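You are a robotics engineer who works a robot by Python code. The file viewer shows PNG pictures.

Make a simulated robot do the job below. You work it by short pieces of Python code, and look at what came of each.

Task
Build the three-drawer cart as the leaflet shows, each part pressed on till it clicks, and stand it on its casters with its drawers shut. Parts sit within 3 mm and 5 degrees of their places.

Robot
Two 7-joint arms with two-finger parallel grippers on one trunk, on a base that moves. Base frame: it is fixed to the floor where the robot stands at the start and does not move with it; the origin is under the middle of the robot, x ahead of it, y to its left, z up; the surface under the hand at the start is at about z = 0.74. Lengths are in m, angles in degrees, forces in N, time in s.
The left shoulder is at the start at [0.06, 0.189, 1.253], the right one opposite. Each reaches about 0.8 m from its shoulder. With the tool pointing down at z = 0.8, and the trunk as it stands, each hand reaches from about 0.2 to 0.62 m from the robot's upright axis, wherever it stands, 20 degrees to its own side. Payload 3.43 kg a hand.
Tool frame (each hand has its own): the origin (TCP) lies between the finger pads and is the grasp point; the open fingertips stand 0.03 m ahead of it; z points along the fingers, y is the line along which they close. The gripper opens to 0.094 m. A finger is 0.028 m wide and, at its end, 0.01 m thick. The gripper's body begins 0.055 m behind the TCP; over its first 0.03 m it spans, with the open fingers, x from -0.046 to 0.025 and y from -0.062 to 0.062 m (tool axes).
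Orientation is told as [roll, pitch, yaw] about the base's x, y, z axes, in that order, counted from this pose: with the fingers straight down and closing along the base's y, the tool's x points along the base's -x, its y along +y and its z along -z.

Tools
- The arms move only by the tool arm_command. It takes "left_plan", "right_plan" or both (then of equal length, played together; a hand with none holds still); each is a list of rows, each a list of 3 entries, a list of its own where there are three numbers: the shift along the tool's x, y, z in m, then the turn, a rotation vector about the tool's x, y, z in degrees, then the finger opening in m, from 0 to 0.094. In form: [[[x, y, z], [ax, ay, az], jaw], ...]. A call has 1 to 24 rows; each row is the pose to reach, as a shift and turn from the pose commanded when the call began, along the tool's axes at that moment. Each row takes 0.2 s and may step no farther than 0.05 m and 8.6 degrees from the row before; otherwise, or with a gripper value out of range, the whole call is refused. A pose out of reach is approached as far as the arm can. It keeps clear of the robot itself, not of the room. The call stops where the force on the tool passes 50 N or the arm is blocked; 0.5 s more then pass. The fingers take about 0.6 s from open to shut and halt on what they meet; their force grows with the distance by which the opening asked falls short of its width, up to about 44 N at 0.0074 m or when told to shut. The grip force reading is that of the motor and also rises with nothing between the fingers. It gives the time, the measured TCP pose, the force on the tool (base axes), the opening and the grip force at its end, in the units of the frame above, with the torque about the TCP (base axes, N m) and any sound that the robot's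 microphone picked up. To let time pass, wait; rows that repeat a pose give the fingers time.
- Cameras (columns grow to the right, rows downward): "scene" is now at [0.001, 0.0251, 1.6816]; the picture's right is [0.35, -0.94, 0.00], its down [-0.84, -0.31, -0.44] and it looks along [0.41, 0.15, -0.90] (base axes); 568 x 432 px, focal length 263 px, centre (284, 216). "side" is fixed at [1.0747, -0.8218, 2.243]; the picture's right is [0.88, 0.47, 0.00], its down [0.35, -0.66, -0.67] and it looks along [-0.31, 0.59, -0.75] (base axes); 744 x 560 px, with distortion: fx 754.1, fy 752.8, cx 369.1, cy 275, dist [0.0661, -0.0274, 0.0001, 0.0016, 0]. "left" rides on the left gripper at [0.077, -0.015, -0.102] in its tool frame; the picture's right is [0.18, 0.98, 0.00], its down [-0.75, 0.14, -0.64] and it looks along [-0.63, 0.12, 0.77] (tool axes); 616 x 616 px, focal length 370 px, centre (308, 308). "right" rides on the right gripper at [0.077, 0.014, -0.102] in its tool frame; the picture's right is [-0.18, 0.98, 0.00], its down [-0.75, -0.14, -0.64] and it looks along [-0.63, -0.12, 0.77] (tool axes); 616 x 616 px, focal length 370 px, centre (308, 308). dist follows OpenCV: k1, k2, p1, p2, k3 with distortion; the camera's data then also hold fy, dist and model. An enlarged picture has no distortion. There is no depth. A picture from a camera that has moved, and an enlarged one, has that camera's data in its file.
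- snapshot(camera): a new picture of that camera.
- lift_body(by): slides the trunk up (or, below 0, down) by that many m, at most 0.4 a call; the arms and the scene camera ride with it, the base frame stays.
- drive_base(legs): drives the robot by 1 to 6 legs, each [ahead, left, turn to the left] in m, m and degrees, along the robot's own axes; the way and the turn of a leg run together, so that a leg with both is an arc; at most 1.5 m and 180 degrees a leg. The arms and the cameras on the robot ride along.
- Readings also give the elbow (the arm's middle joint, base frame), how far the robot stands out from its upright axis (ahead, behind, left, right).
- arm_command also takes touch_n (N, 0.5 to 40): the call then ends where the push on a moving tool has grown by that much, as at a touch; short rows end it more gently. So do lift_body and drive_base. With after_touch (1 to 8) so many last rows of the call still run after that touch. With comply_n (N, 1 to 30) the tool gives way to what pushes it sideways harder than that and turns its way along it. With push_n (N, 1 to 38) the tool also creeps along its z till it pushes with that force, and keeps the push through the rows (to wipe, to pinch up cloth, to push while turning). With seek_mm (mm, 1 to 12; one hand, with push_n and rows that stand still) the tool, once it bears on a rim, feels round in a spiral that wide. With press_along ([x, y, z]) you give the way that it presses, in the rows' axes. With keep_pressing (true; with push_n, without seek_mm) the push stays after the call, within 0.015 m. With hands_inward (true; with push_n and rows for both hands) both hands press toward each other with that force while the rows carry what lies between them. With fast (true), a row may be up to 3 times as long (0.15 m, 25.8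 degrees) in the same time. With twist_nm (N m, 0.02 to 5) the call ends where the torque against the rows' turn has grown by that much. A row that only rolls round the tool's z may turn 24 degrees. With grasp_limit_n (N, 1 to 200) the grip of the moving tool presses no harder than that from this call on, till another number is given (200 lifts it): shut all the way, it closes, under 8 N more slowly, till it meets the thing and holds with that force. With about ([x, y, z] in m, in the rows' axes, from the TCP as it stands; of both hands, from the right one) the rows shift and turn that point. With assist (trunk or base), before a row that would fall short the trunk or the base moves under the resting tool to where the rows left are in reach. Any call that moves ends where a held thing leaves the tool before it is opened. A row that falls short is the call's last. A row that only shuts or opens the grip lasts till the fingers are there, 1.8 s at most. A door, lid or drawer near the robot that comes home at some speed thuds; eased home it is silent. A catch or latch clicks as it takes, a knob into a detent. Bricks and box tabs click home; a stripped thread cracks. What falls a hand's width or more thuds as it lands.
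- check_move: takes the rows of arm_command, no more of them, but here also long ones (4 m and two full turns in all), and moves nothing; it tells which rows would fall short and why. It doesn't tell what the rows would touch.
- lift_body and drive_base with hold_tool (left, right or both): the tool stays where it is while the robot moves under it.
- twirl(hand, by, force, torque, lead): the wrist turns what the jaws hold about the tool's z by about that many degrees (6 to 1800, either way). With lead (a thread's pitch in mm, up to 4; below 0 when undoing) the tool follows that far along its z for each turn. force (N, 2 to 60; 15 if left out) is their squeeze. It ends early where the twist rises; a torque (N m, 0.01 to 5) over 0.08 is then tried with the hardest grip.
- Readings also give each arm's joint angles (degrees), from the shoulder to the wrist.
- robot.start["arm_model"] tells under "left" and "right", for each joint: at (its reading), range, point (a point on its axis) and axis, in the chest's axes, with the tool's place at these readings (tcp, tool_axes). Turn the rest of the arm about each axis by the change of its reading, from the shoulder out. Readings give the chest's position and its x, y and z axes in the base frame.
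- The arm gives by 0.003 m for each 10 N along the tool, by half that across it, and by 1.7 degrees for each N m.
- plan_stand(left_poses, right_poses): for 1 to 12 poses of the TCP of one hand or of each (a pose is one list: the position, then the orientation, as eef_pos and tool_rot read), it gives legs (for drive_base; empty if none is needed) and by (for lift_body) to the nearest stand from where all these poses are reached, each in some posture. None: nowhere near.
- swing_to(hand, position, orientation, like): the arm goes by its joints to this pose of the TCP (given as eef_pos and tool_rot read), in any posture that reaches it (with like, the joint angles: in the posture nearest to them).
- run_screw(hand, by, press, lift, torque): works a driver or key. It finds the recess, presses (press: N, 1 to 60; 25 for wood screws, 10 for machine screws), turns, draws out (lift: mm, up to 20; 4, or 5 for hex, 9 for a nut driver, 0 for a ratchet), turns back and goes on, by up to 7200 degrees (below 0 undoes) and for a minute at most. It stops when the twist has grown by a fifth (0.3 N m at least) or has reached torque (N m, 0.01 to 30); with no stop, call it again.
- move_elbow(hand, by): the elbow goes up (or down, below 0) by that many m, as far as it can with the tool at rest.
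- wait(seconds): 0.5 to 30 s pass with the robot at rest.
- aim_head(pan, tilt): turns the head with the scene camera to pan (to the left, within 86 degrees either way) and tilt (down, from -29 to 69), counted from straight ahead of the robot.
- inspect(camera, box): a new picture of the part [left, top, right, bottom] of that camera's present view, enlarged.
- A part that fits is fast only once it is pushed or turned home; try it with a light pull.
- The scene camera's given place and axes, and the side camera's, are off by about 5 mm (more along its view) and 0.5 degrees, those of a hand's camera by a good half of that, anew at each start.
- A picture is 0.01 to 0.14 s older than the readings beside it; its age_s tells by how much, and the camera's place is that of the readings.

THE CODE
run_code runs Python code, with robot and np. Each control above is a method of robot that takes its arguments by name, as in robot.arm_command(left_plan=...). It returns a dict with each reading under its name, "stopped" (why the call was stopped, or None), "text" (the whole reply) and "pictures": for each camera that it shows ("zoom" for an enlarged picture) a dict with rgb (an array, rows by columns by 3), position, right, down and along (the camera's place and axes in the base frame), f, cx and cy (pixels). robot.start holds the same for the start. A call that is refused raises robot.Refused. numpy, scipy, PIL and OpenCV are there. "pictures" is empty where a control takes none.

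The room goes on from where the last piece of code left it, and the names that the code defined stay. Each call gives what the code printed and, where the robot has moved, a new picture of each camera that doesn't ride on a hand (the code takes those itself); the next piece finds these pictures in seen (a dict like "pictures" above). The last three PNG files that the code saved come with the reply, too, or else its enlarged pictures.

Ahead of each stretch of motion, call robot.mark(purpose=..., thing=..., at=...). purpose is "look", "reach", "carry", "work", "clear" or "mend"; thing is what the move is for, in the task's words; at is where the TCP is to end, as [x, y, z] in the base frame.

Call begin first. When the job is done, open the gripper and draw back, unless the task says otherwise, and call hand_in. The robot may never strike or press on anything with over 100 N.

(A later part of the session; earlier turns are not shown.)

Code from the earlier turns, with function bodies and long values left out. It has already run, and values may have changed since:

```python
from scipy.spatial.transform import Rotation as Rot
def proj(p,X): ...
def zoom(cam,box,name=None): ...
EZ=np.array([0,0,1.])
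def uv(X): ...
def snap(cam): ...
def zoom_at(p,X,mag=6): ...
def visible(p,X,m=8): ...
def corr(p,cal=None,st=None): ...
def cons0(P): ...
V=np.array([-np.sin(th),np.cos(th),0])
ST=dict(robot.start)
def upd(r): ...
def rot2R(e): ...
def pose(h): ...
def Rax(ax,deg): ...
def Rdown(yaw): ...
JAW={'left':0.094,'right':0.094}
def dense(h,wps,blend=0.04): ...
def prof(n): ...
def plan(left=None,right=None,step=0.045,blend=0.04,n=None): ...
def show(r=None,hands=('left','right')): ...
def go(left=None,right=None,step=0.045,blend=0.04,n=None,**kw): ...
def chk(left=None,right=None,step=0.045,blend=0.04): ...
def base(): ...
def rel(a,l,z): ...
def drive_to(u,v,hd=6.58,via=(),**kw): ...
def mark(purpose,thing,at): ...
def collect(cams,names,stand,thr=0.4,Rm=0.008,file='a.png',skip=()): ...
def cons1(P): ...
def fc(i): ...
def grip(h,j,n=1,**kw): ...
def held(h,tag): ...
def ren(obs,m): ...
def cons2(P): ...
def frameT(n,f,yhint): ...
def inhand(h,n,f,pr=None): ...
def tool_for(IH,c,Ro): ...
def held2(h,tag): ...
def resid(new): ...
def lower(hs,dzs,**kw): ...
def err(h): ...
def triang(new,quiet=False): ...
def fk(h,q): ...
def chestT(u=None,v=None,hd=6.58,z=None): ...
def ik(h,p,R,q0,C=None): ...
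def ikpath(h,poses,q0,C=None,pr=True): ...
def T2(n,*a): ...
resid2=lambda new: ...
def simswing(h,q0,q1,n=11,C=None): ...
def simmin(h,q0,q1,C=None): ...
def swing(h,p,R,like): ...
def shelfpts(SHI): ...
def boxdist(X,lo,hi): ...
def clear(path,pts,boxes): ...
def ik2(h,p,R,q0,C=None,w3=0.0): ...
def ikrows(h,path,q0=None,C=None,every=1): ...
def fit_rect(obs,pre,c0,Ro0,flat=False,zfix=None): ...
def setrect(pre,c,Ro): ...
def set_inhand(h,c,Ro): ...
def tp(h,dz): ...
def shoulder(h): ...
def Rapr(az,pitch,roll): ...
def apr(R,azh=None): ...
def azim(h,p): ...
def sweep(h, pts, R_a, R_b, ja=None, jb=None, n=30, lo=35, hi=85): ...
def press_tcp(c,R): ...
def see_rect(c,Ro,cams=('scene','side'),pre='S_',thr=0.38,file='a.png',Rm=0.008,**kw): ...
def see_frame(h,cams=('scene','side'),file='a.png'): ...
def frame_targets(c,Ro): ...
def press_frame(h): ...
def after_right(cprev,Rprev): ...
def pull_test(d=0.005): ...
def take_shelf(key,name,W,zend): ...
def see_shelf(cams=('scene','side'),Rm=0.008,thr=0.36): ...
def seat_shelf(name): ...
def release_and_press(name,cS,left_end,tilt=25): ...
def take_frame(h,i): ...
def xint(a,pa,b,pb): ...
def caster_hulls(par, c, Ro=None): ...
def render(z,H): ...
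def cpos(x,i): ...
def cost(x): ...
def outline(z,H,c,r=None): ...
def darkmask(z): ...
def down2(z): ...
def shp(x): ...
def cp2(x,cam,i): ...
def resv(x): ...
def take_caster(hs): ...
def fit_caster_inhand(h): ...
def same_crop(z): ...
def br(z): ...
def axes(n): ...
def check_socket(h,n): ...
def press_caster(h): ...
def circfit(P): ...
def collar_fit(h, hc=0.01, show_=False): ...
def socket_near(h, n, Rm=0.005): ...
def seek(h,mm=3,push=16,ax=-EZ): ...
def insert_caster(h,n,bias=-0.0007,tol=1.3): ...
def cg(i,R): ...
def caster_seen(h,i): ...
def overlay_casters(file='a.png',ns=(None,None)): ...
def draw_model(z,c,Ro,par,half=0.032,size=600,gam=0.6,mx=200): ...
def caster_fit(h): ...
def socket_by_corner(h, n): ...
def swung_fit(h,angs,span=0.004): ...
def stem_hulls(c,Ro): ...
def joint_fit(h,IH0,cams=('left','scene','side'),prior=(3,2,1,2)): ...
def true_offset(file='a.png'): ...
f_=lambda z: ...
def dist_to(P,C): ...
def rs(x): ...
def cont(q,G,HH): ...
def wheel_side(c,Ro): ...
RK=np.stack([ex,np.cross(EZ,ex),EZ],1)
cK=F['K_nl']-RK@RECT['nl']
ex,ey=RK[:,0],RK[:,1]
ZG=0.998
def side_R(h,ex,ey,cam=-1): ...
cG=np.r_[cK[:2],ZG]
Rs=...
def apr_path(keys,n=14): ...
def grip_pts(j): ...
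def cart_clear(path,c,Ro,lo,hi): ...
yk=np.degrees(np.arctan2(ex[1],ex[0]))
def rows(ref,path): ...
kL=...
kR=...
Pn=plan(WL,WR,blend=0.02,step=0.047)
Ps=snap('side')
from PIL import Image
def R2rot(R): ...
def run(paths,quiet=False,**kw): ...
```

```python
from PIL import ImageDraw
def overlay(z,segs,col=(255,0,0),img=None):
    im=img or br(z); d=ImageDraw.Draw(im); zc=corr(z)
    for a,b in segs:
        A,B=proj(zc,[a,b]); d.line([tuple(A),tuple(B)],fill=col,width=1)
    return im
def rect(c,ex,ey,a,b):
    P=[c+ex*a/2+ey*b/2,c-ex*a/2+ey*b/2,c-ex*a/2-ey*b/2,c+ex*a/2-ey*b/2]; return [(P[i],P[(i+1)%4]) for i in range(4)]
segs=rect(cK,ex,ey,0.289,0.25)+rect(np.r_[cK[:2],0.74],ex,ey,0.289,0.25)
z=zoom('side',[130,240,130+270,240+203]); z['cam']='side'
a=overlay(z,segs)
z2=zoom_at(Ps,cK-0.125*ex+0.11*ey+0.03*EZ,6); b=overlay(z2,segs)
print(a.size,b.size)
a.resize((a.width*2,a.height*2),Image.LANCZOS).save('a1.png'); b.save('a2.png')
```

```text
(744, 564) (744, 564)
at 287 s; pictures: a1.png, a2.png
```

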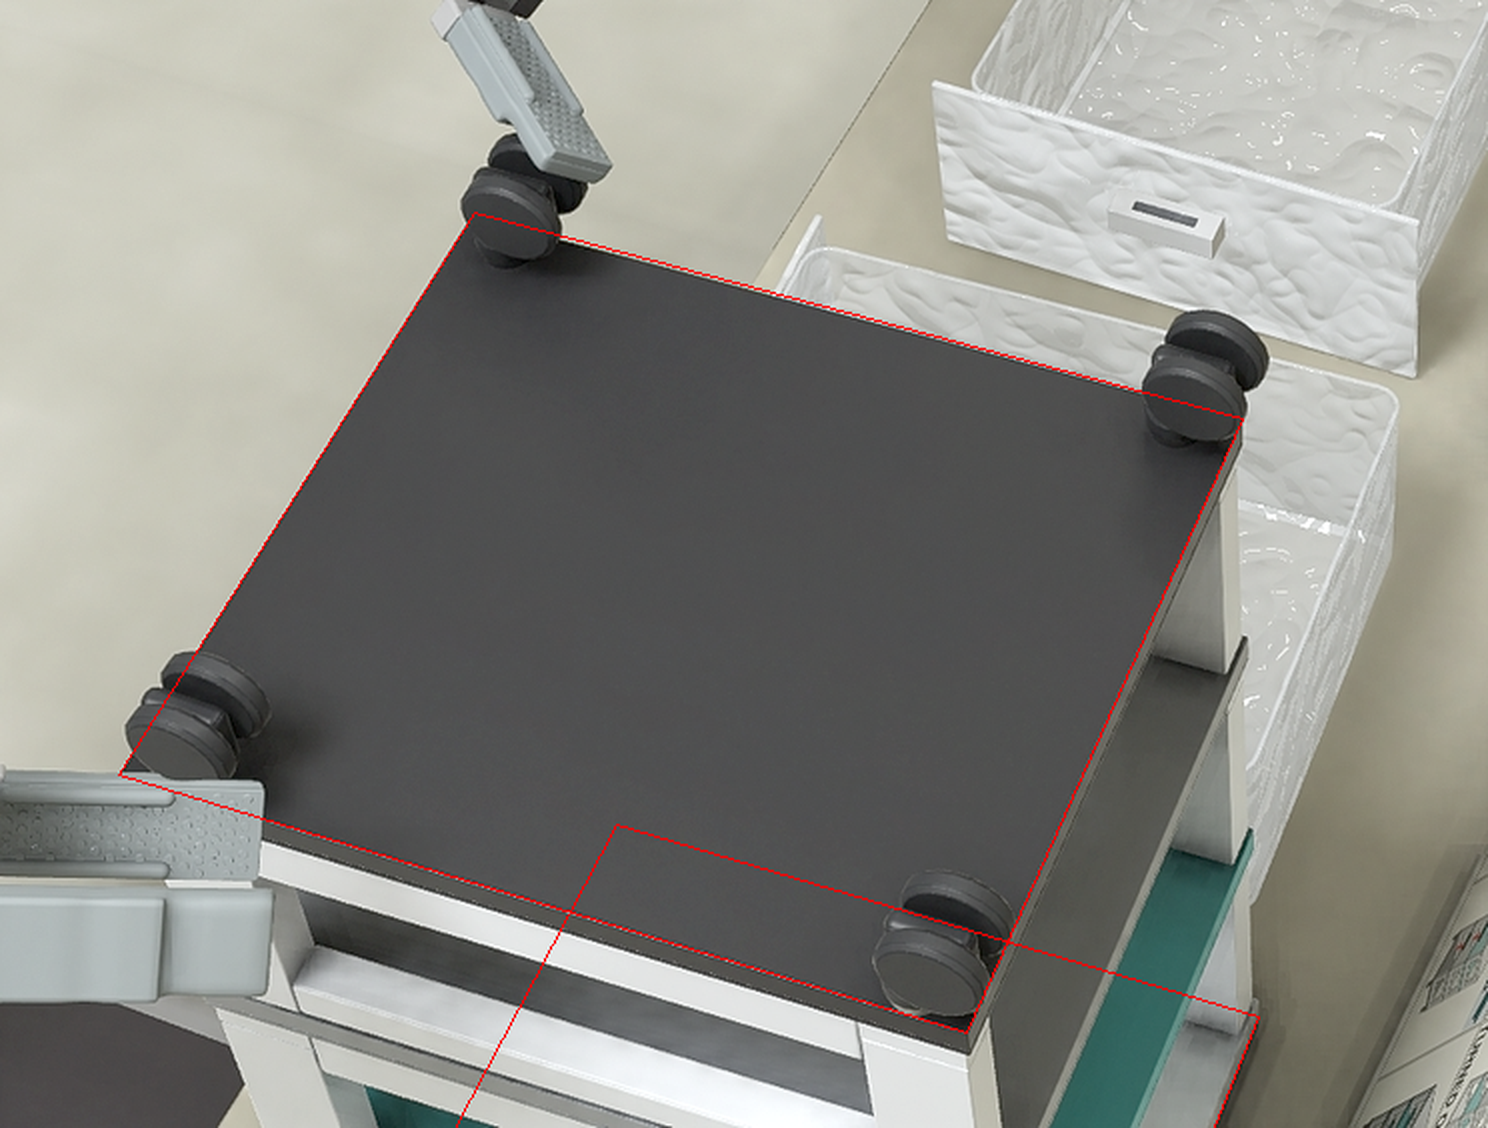

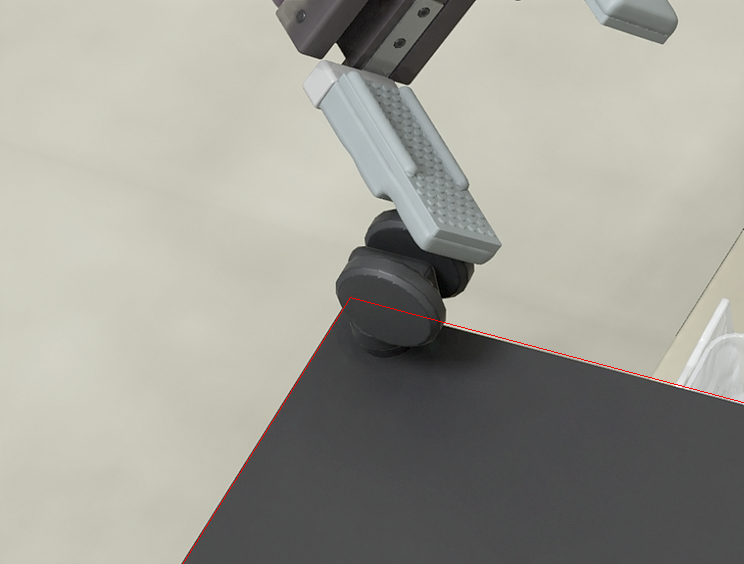

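```python
pL,RL=pose('left'); pR,RR=pose('right')
fL=Pn['left'][-1]; fR=Pn['right'][-1]
wl=[(pL+0.035*EZ+0.02*V,RL,0.088),(Pn['left'][20][0]+0.012*EZ+0.005*V,Pn['left'][20][1],0.094),(fL[0],fL[1],0.094)]
wr=[(Pn['right'][18][0],Pn['right'][18][1],0.094),(fR[0],fR[1],0.094)]
PP=plan(wl,wr,step=0.042,blend=0.02)
Rk=np.stack([ex,ey,EZ],1)
for h in PP: print(h,len(PP[h]),np.array(cart_clear(PP[h],cG,Rk,[-.16,-.135,-.26],[.16,.135,.186])))
r=robot.check_move(**{h+'_plan':rows(pose(h),PP[h]) for h in PP}); print(r['text'])
for h in PP: ikrows(h,PP[h],every=3)
```

```text
left 14 [0.    0.02  0.023 0.025 0.029 0.031 0.034 0.038 0.036 0.033 0.032 0.031 0.03  0.03 ]
right 14 [0.021 0.025 0.03  0.036 0.043 0.044 0.041 0.038 0.035 0.033 0.031 0.028 0.027 0.026]
every row is in reach
0 [ 22.  18.  60. 100. -60. -87. -42.] 0.0
3 [ 27.  20.  54.  93. -76. -84. -40.] 0.0
6 [ 28.  29.  47.  78. -90. -84. -40.] 0.0
9 [ 26.  43.  40.  62. -99. -92. -44.] 0.0
12 [  24.   59.   31.   46. -104. -102.  -47.] 0.0
13 [  24.   61.   30.   45. -104. -103.  -47.] 0.0
0 [ 25.  13.  57.  94. -60. -67. -27.] 0.0
3 [ 27.  21.  52.  82. -77. -70. -31.] 0.0
6 [ 28.  33.  47.  68. -90. -80. -35.] 0.0
9 [ 26.  50.  38.  52. -98. -94. -39.] 0.0
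12 [  23.   68.   26.   35. -103. -106.  -40.] 0.0
13 [  23.   70.   24.   33. -104. -107.  -39.] 0.0
at 287 s; pictures: scene, side
```

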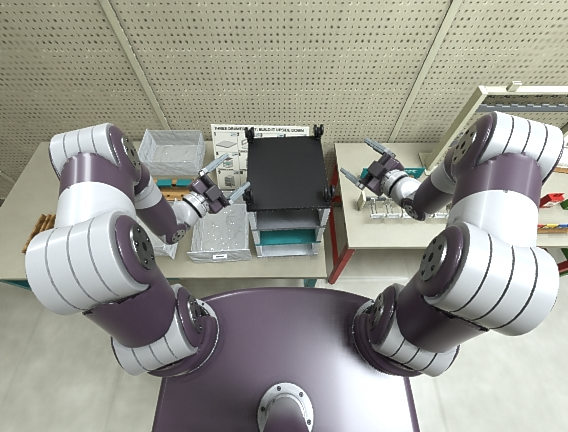

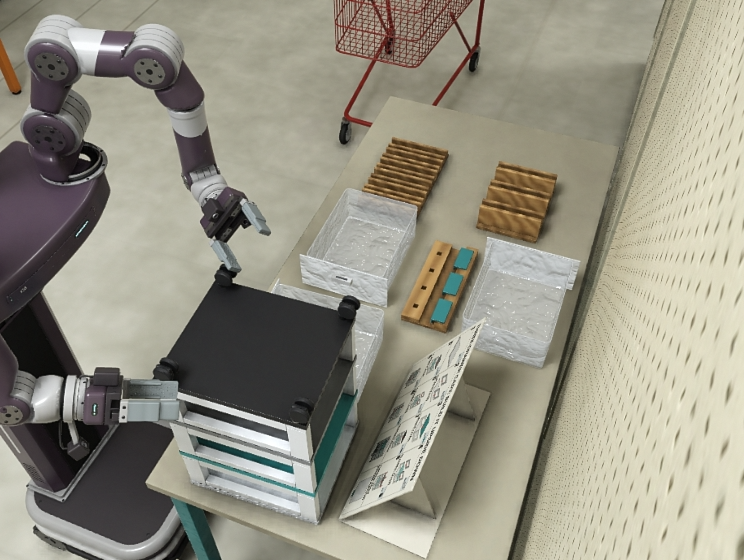

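```python
mark('mend','cart',fL[0])
r=run(PP)
print(ST['chest position'],ST['trunk travel left (down, up)'],uv(base()[0]),base()[1])
Pl=snap('left'); Pr=snap('right')
Image.fromarray(np.hstack([Pl['rgb'],Pr['rgb']])).save('a_hands.png')
```

```text
L uv [ 0.4729 -0.0663  1.2326] rot [  88.9    0.4 -168.4] F [-0.5, 0.0, 0.0] T [0.01, 0.03, -0.01] w 0.0938 g 0.1 q [  24.   58.   33.   46. -104. -102.  -49.]
R uv [ 0.491  -0.4512  1.2319] rot [ -89.9    0.2 -174.7] F [0.9, 0.1, 0.0] T [0.02, -0.01, 0.0] w 0.0931 g 0.1 q [  23.   69.   26.   33. -104. -107.  -40.]
  t 290.2 stopped: None | left joints allow a turn about the tool's z of: [140.0, -220.0] | right joints allow a turn about the tool's z of: [210.0, -140.0] | stops so far: 1, the hardest at 54 N
[-0.0377, -0.2574, 1.361] [-0.934, 0.056] [-0.0709 -0.2491  0.    ] 6.3
at 290 s; pictures: scene, side, a_hands.png
```

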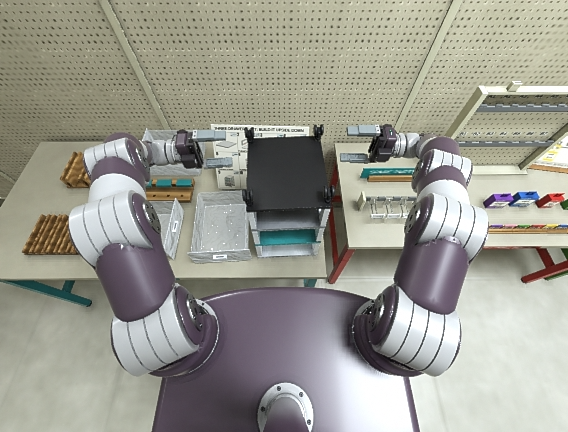

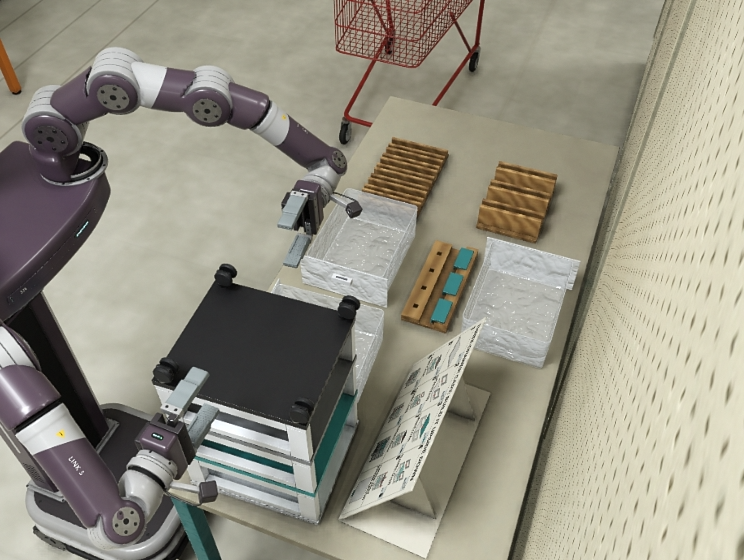

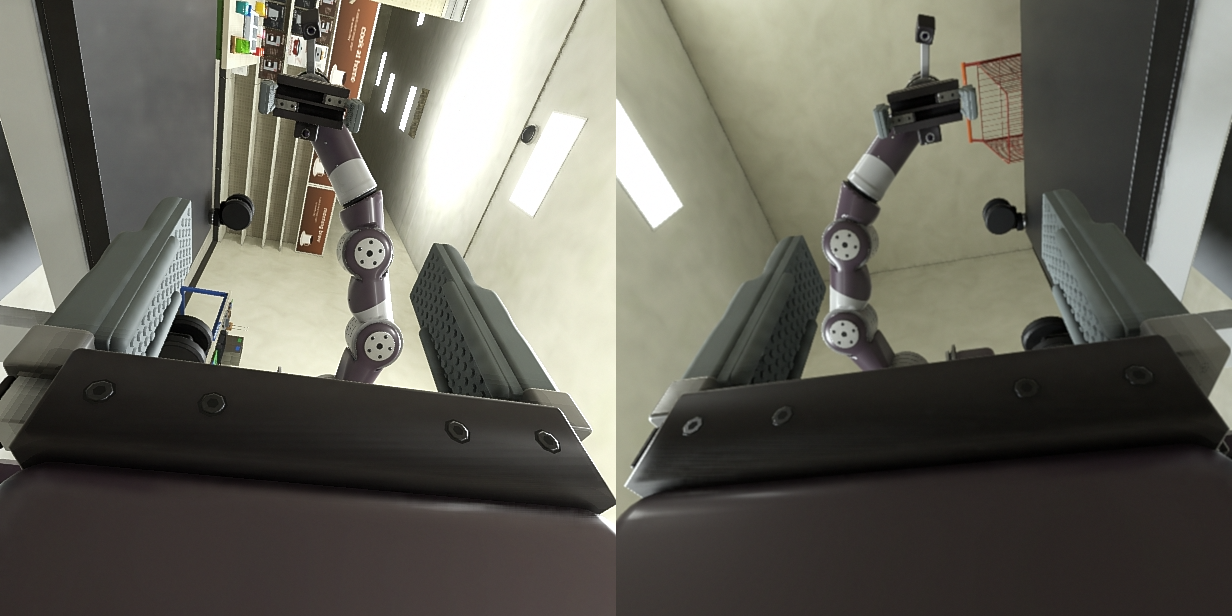

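```python
mark('reach','cart',np.r_[pose('left')[0][:2],ZG])
r=upd(robot.lift_body(by=-0.234)); show(r)
print(ST['chest position'])
Pl=snap('left'); Pr=snap('right'); Ps=snap('side')
def cart_segs(c,ex,ey,ez=EZ):
    S=[]
    for s in(-1,1):
        for zz in(-0.0295,-0.0054,0.0087,0.0295,-0.0975,0.0975):
            S.append((c+s*0.125*ey+zz*ez-0.1*ex,c+s*0.125*ey+zz*ez+0.1*ex))
    return S
ims=[overlay(p,cart_segs(cG,ex,ey),img=Image.fromarray(p['rgb'])) for p in(Pl,Pr)]
Image.fromarray(np.hstack([np.array(i) for i in ims])).resize((1848,924),Image.LANCZOS).save('a_hands.png')
```

```text
L uv [ 0.4715 -0.0645  0.9985] rot [  88.9    0.3 -168.2] F [-0.6, 0.7, -0.4] T [-0.01, -0.01, 0.01] w 0.0938 g 0.1 q [  24.   58.   35.   44. -104. -102.  -48.]
R uv [ 0.4909 -0.4504  0.9983] rot [ -90.     0.  -174.9] F [0.6, 0.6, 0.2] T [0.01, -0.02, 0.06] w 0.0931 g 0.0 q [  23.   70.   27.   30. -104. -107.  -40.]
  t 293.7 stopped: None | stops so far: 1, the hardest at 54 N
[-0.038, -0.2587, 1.1321]
at 294 s; pictures: scene, side, a_hands.png
```

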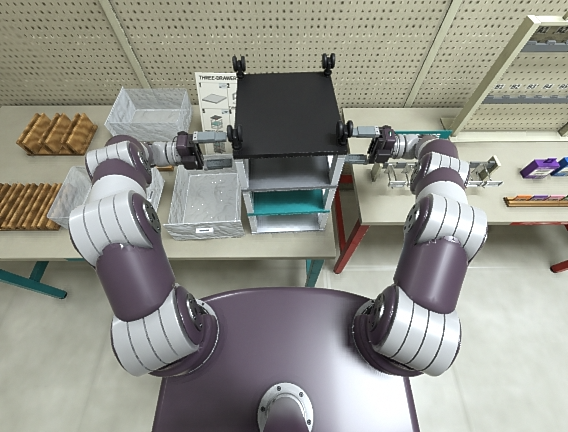

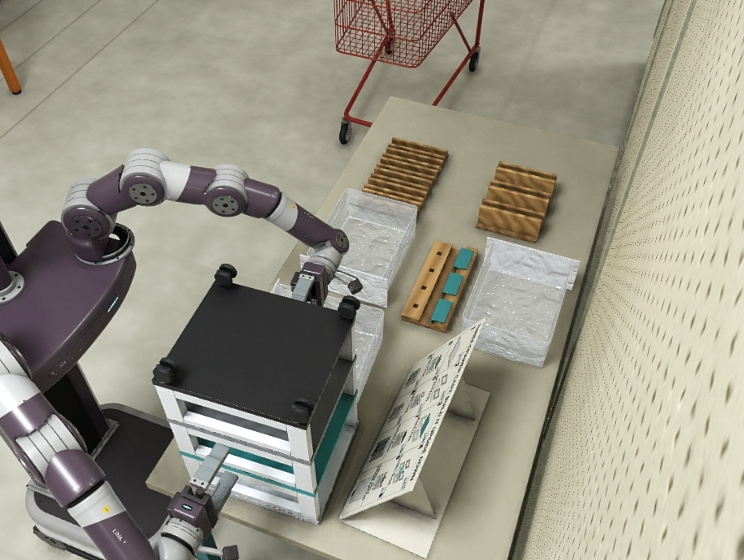

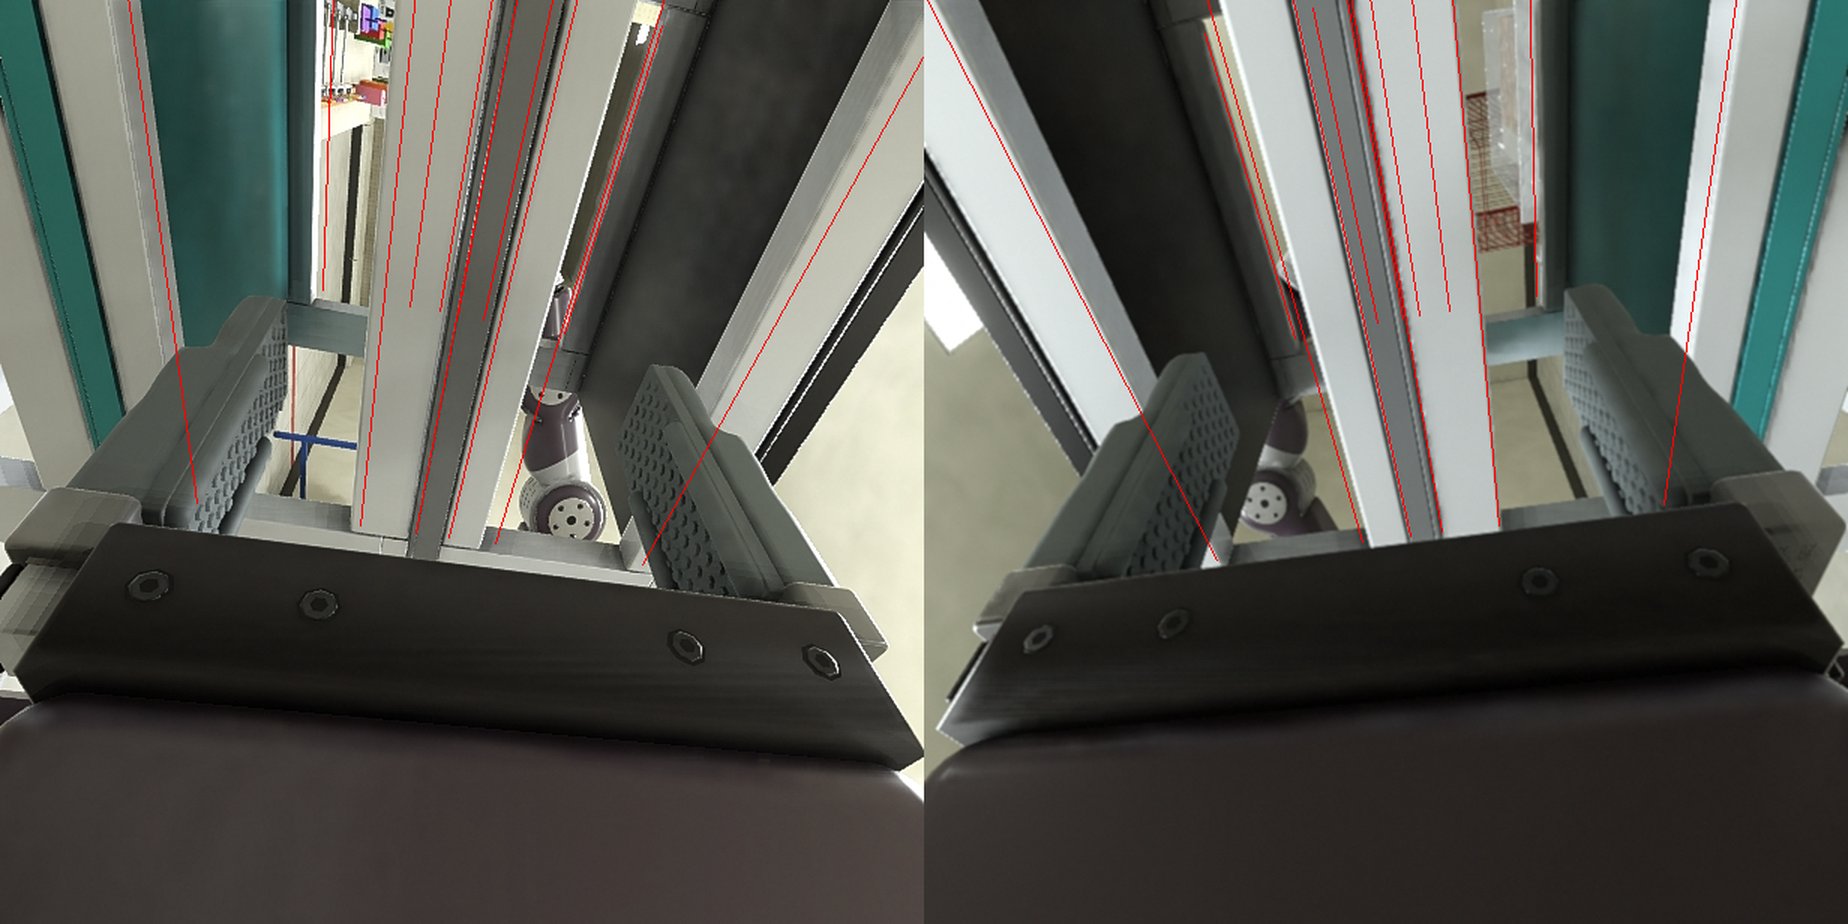

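```python
gL=(cG+0.115*ey,side_R('left',ex,ey,1),0.088); gR=(cG-0.115*ey,side_R('right',ex,ey,1),0.088)
PP=plan([gL],[gR],step=0.025)
r=robot.check_move(**{h+'_plan':rows(pose(h),PP[h]) for h in PP}); print(len(PP['left']),r['text'])
if r['text'].startswith('every row'):
    mark('reach','cart',gL[0]); r=run(PP)
    Pl=snap('left'); Pr=snap('right')
    for h,g_ in(('left',gL),('right',gR)): print(h,'err',np.round(Rk.T@(pose(h)[0]-g_[0])*1000,1))
    ims=[overlay(p,cart_segs(cG,ex,ey),img=Image.fromarray(p['rgb'])) for p in(Pl,Pr)]
    Image.fromarray(np.hstack([np.array(i) for i in ims])).resize((1848,924),Image.LANCZOS).save('a_hands.png')
```

```text
5 every row is in reach
L uv [ 0.48   -0.1418  0.9986] rot [  90.1    0.3 -170.9] F [0.5, 0.0, -0.9] T [0.04, -0.01, -0.01] w 0.0888 g 0.0 q [ 15.  56.  36.  46. -99. -98. -49.]
R uv [ 0.4885 -0.3728  0.9969] rot [ -90.1    0.1 -170.8] F [0.2, -0.4, 0.3] T [-0.02, -0.02, 0.0] w 0.0882 g 0.0 q [  15.   65.   32.   35. -102. -103.  -42.]
  t 295.3 stopped: None | left joints allow a turn about the tool's z of: [130.0, -220.0] | right joints allow a turn about the tool's z of: [220.0, -140.0] | stops so far: 1, the hardest at 54 N
left err [1.  0.2 0.6]
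right err [-1.  -0.9 -1.1]
at 295 s; pictures: scene, side, a_hands.png
```

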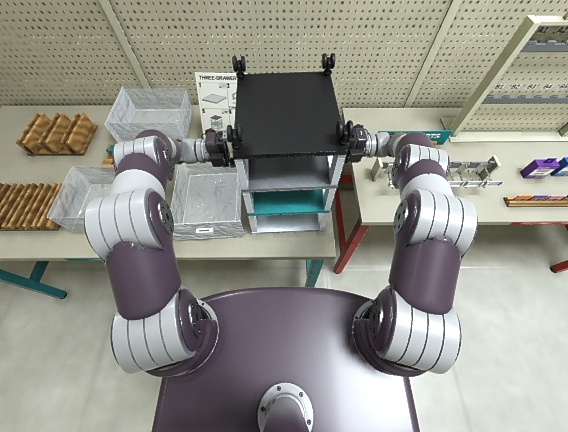

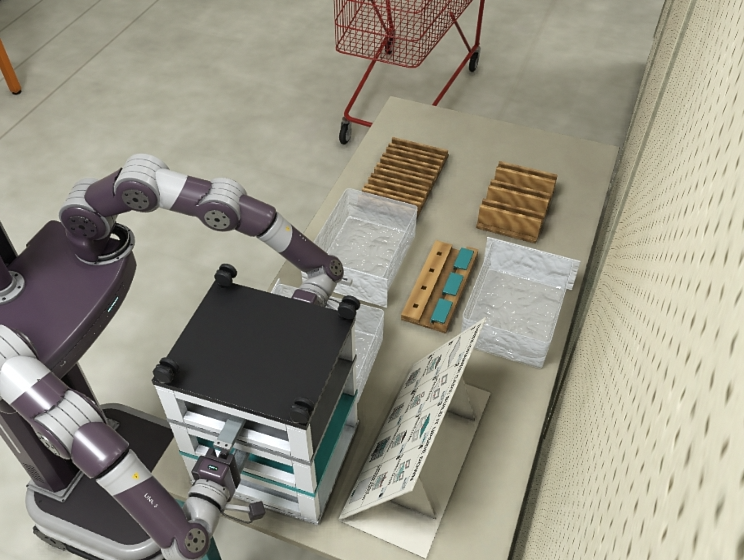

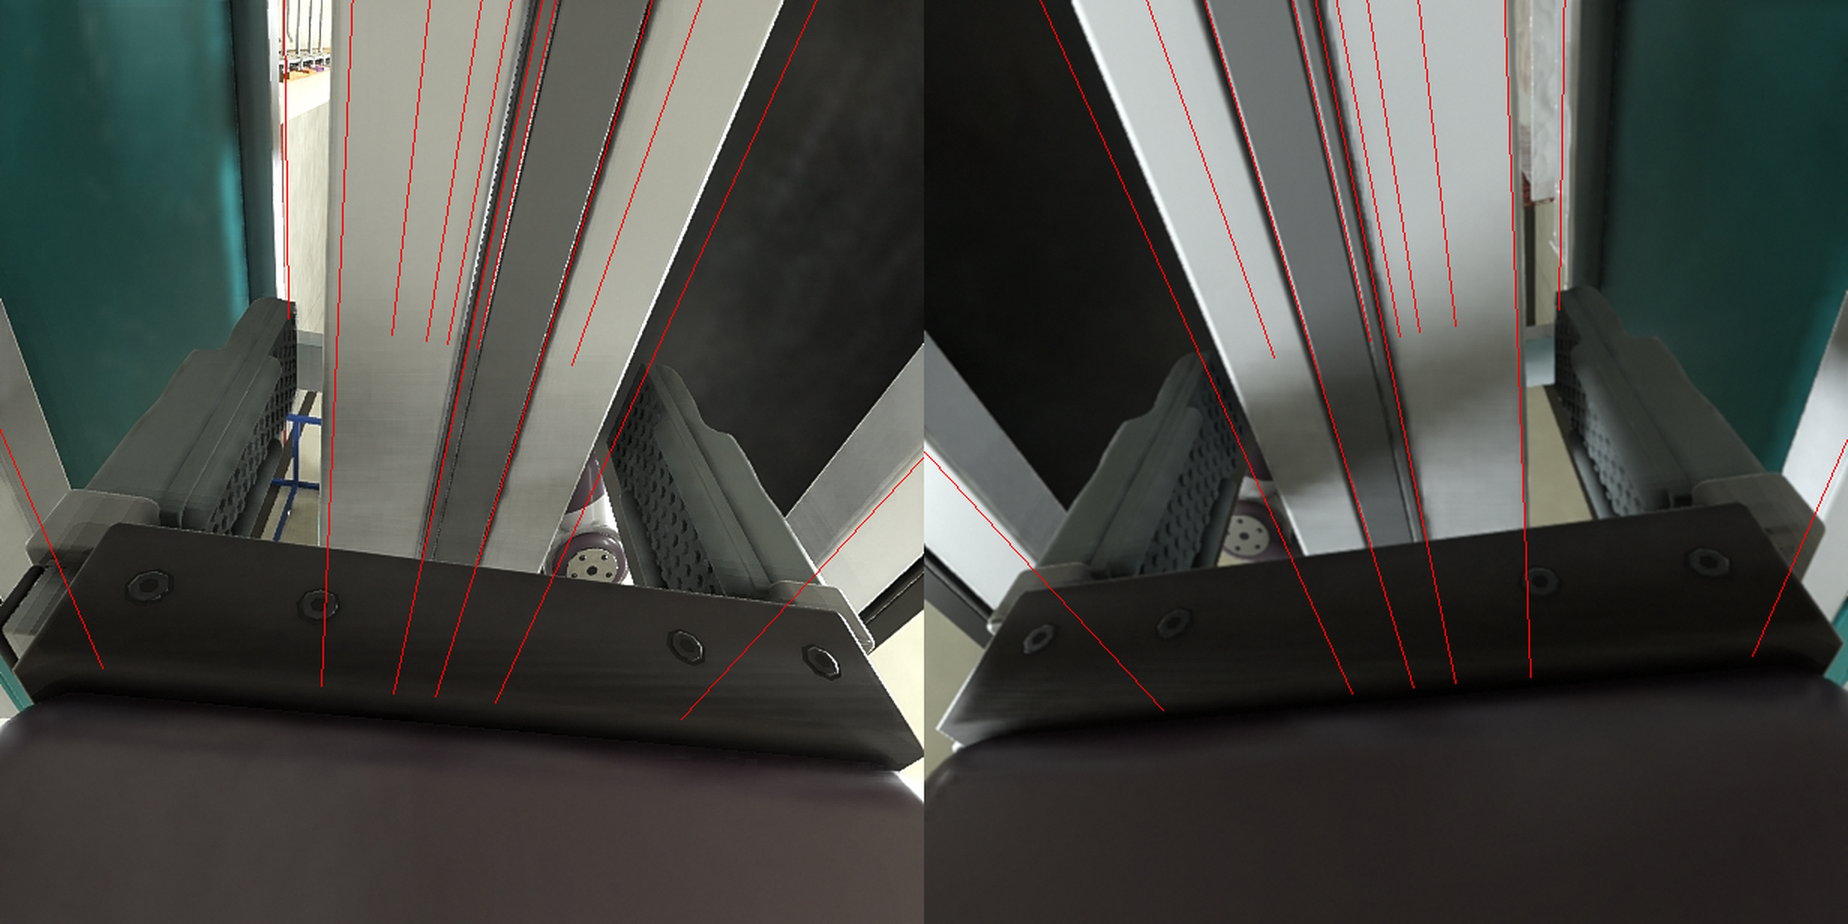

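```python
def shift_rows(h,d,jaw,n=1):
    R=pose(h)[1]; return [[[float(x) for x in R.T@np.array(d)*(i+1)/n],[0,0,0],jaw] for i in range(n)]
mark('reach','cart',gL[0])
r=upd(robot.arm_command(left_plan=shift_rows('left',-0.002*EZ,0.07)+shift_rows('left',-0.002*EZ,0.0),right_plan=shift_rows('right',-0.001*EZ,0.07)+shift_rows('right',-0.001*EZ,0.0),grasp_limit_n=200))
JAW['left']=JAW['right']=0.0
show(r)
```

```text
L uv [ 0.4806 -0.1431  0.9949] rot [  90.3    0.1 -170.8] F [0.8, 1.8, -3.6] T [0.05, 0.02, 0.11] w 0.0615 g 44.2 q [ 15.  57.  36.  46. -99. -98. -50.]
R uv [ 0.4907 -0.3718  0.9954] rot [ -89.9   -0.1 -170.5] F [-1.0, -0.2, -4.3] T [0.02, 0.0, 0.09] w 0.0618 g 43.7 q [  15.   65.   31.   34. -102. -103.  -42.]
  t 300.6 stopped: None | left joints allow a turn about the tool's z of: [130.0, -220.0] | right joints allow a turn about the tool's z of: [220.0, -140.0] | heard: pop, pop | stops so far: 1, the hardest at 54 N
at 301 s; pictures: scene, side
```

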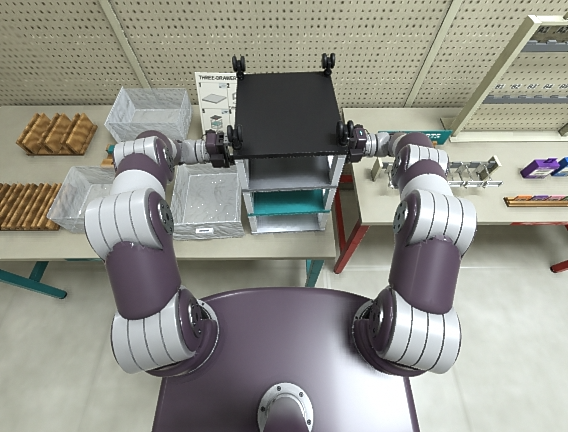

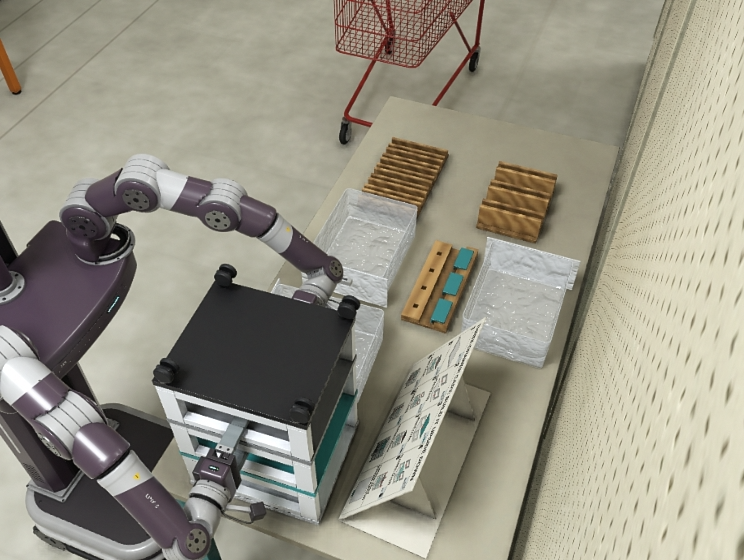

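```python
Pl=snap('left'); Pr=snap('right'); Ps=snap('side')
Image.fromarray(np.hstack([Pl['rgb'],Pr['rgb']])).resize((1848,924),Image.LANCZOS).save('a_hands.png')
z=zoom('side',[150,370,150+200,370+151]); z['cam']='side'
a=br(z); a.resize((a.width*2,a.height*2),Image.LANCZOS).save('a1.png')
z=zoom('scene',[220,125,220+145,125+110]); z['cam']='scene'
a=br(z); a.resize((a.width*2,a.height*2),Image.LANCZOS).save('a2.png')
print(ST['text'])
```

```text
clock: 300.6
left_eef_pos: [0.4938, -0.0871, 0.9949]
left_tool_rot: [90.3, 0.1, -170.8]
left_force: [0.8, 1.8, -3.6]
left_ft_torque: [0.05, 0.02, 0.11]
left_width: 0.0615
left_grasp_force: 44.2
left_joint angles: [14.9, 56.7, 36.3, 45.8, -99.1, -98.1, -49.7]
left_elbow: [0.2674, 0.0393, 1.1771]
right_eef_pos: [0.5301, -0.3131, 0.9954]
right_tool_rot: [-89.9, -0.1, -170.5]
right_force: [-1.0, -0.2, -4.3]
right_ft_torque: [0.02, 0.0, 0.09]
right_width: 0.0618
right_grasp_force: 43.7
right_joint angles: [14.9, 65.0, 31.3, 34.4, -102.0, -103.3, -42.3]
right_elbow: [0.3331, -0.482, 1.1469]
left joints allow a turn about the tool's z of: [130.0, -220.0]
right joints allow a turn about the tool's z of: [220.0, -140.0]
trunk travel left (down, up): [-0.705, 0.285]
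robot x, y, heading: [-0.0419, -0.2556, 6.3]
stands out: [0.671, 0.263, 0.356, 0.364]
chest position: [-0.0374, -0.2577, 1.1323]
chest axes: [[0.9937, 0.1116, -0.0035], [-0.1116, 0.9937, -0.0001], [0.0035, 0.0005, 1.0]]
head pan, tilt: [0.1, 60.0]
heard: pop, pop
stops so far: 1, the hardest at 54 N
at 307 s; pictures: a_hands.png, a1.png, a2.png
```

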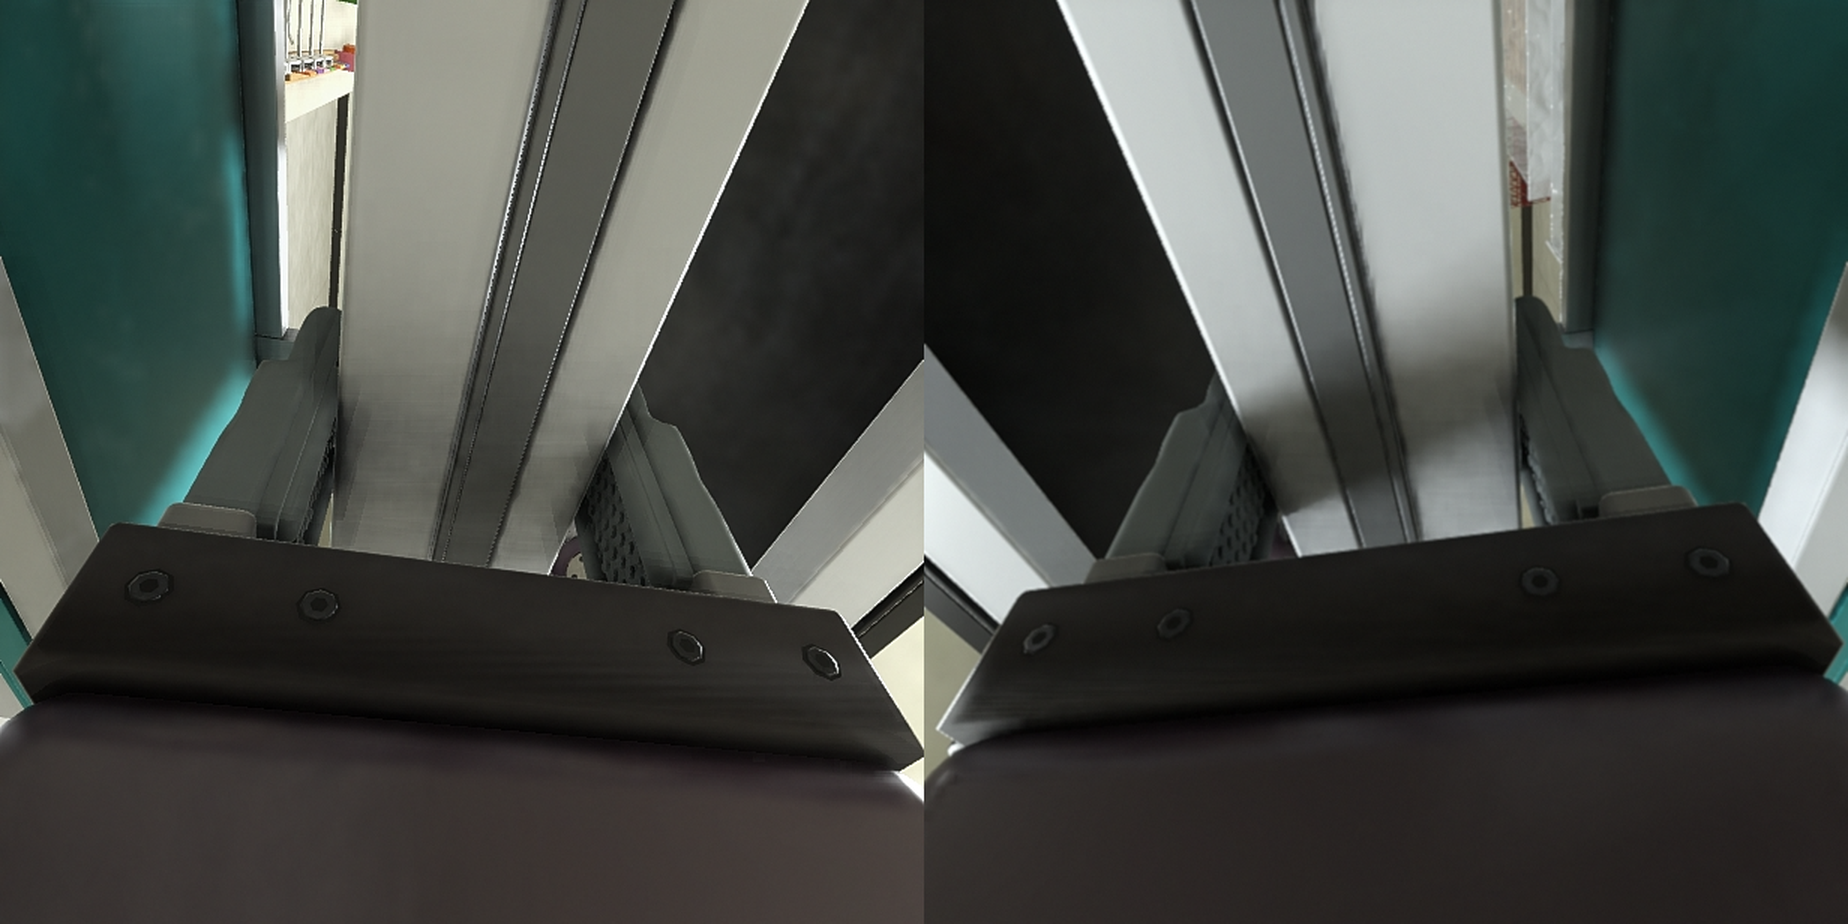

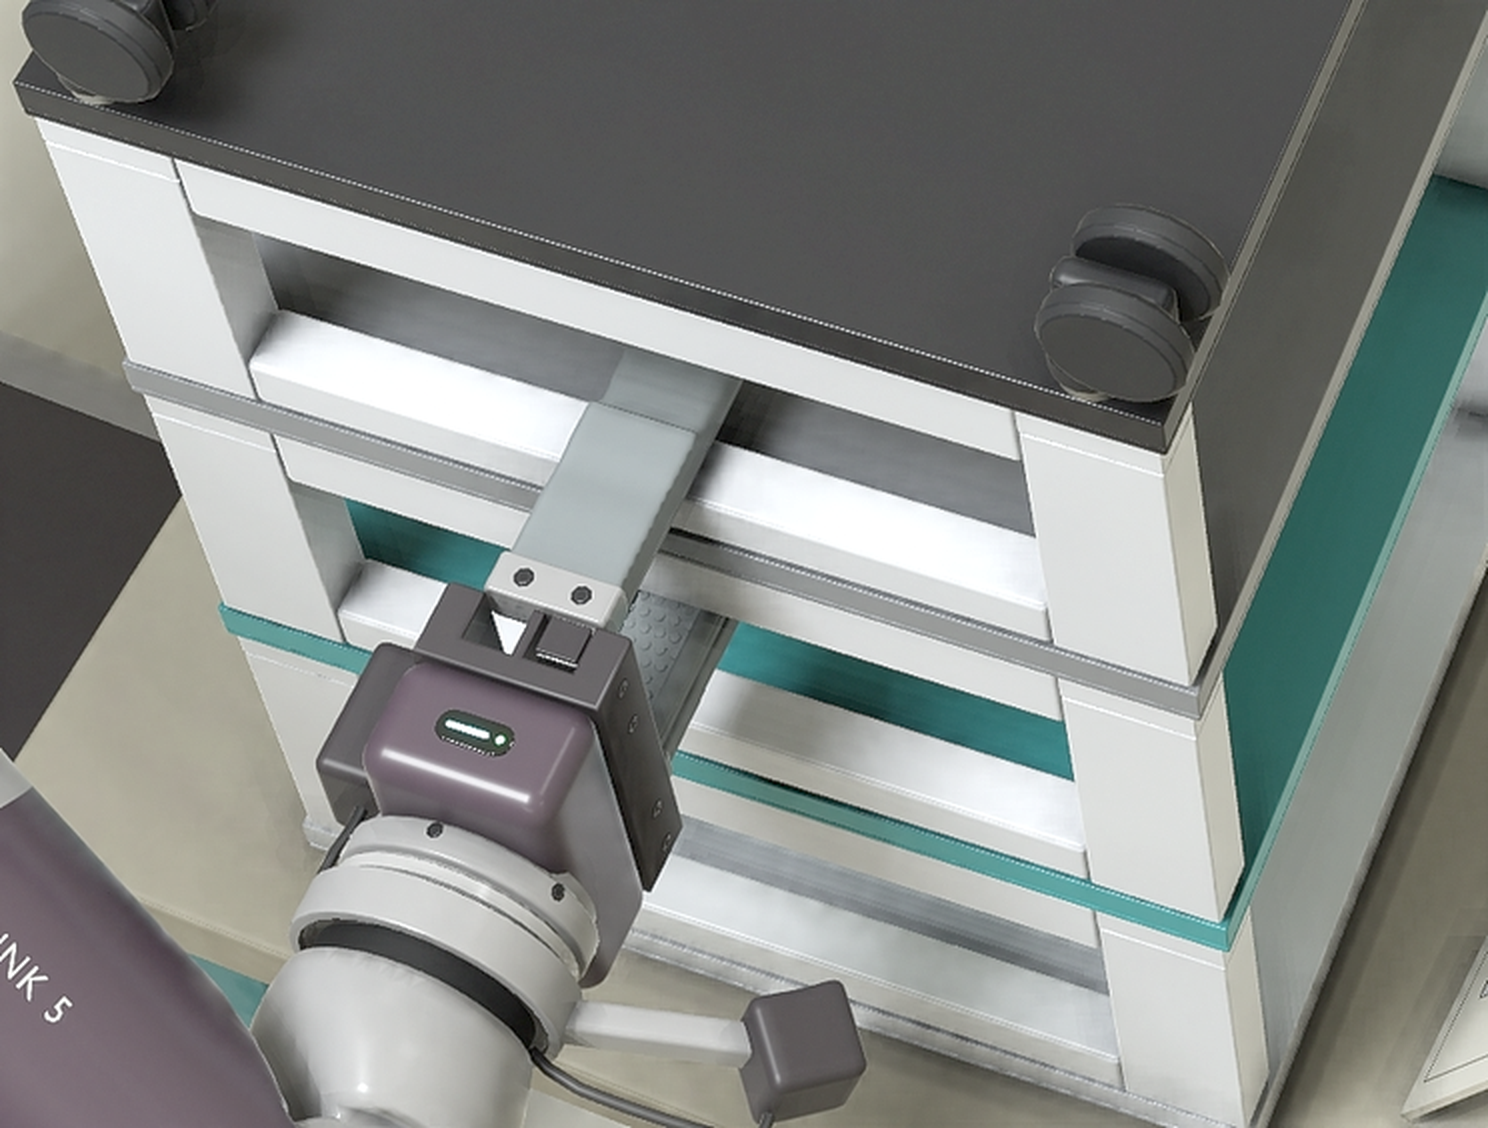

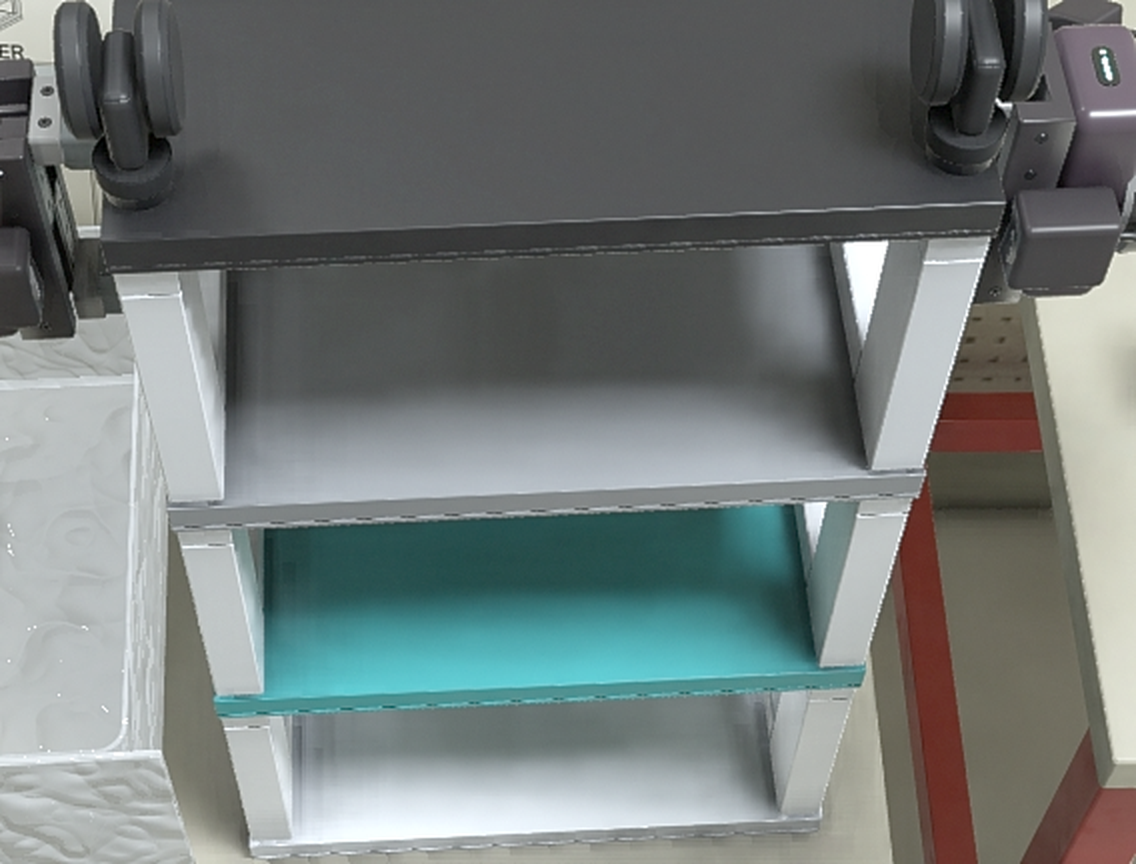

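```python
Pc=snap('scene')
def plate_segs(c,ex,ey,zs):
    S=[]
    for zz in zs: S+=rect(np.r_[c[:2],zz],ex,ey,0.289,0.25)
    return S
ZS=[0.754,0.866,0.880,0.9926,1.0067,1.1187,1.1327]
tiles=[]
for zz in(1.12,1.0,0.873,0.76):
    X=np.r_[(cK+0.135*ex-0.125*ey)[:2],zz]
    z=zoom_at(Ps,X,8); im=br(z)
    d=ImageDraw.Draw(im); zc=corr(z)
    for zq in ZS:
        A=proj(zc,np.r_[(cK+0.1445*ex-0.125*ey)[:2],zq])[0]; d.ellipse([A[0]-2,A[1]-2,A[0]+2,A[1]+2],outline=(255,0,0))
    tiles.append(np.array(im))
Image.fromarray(np.vstack([np.hstack(tiles[:2]),np.hstack(tiles[2:])])).save('a1.png')
tiles=[]
for zz in(1.0,0.873):
  for s in(1,-1):
    X=np.r_[(cK-0.1445*ex+s*0.115*ey)[:2],zz]
    z=zoom_at(Pc,X,10); im=br(z).resize((z['rgb'].shape[1]*3//2,z['rgb'].shape[0]*3//2),Image.LANCZOS)
    tiles.append(np.array(im))
Image.fromarray(np.vstack([np.hstack(tiles[:2]),np.hstack(tiles[2:])])).save('a2.png')
```

```text
at 312 s; pictures: a1.png, a2.png
```

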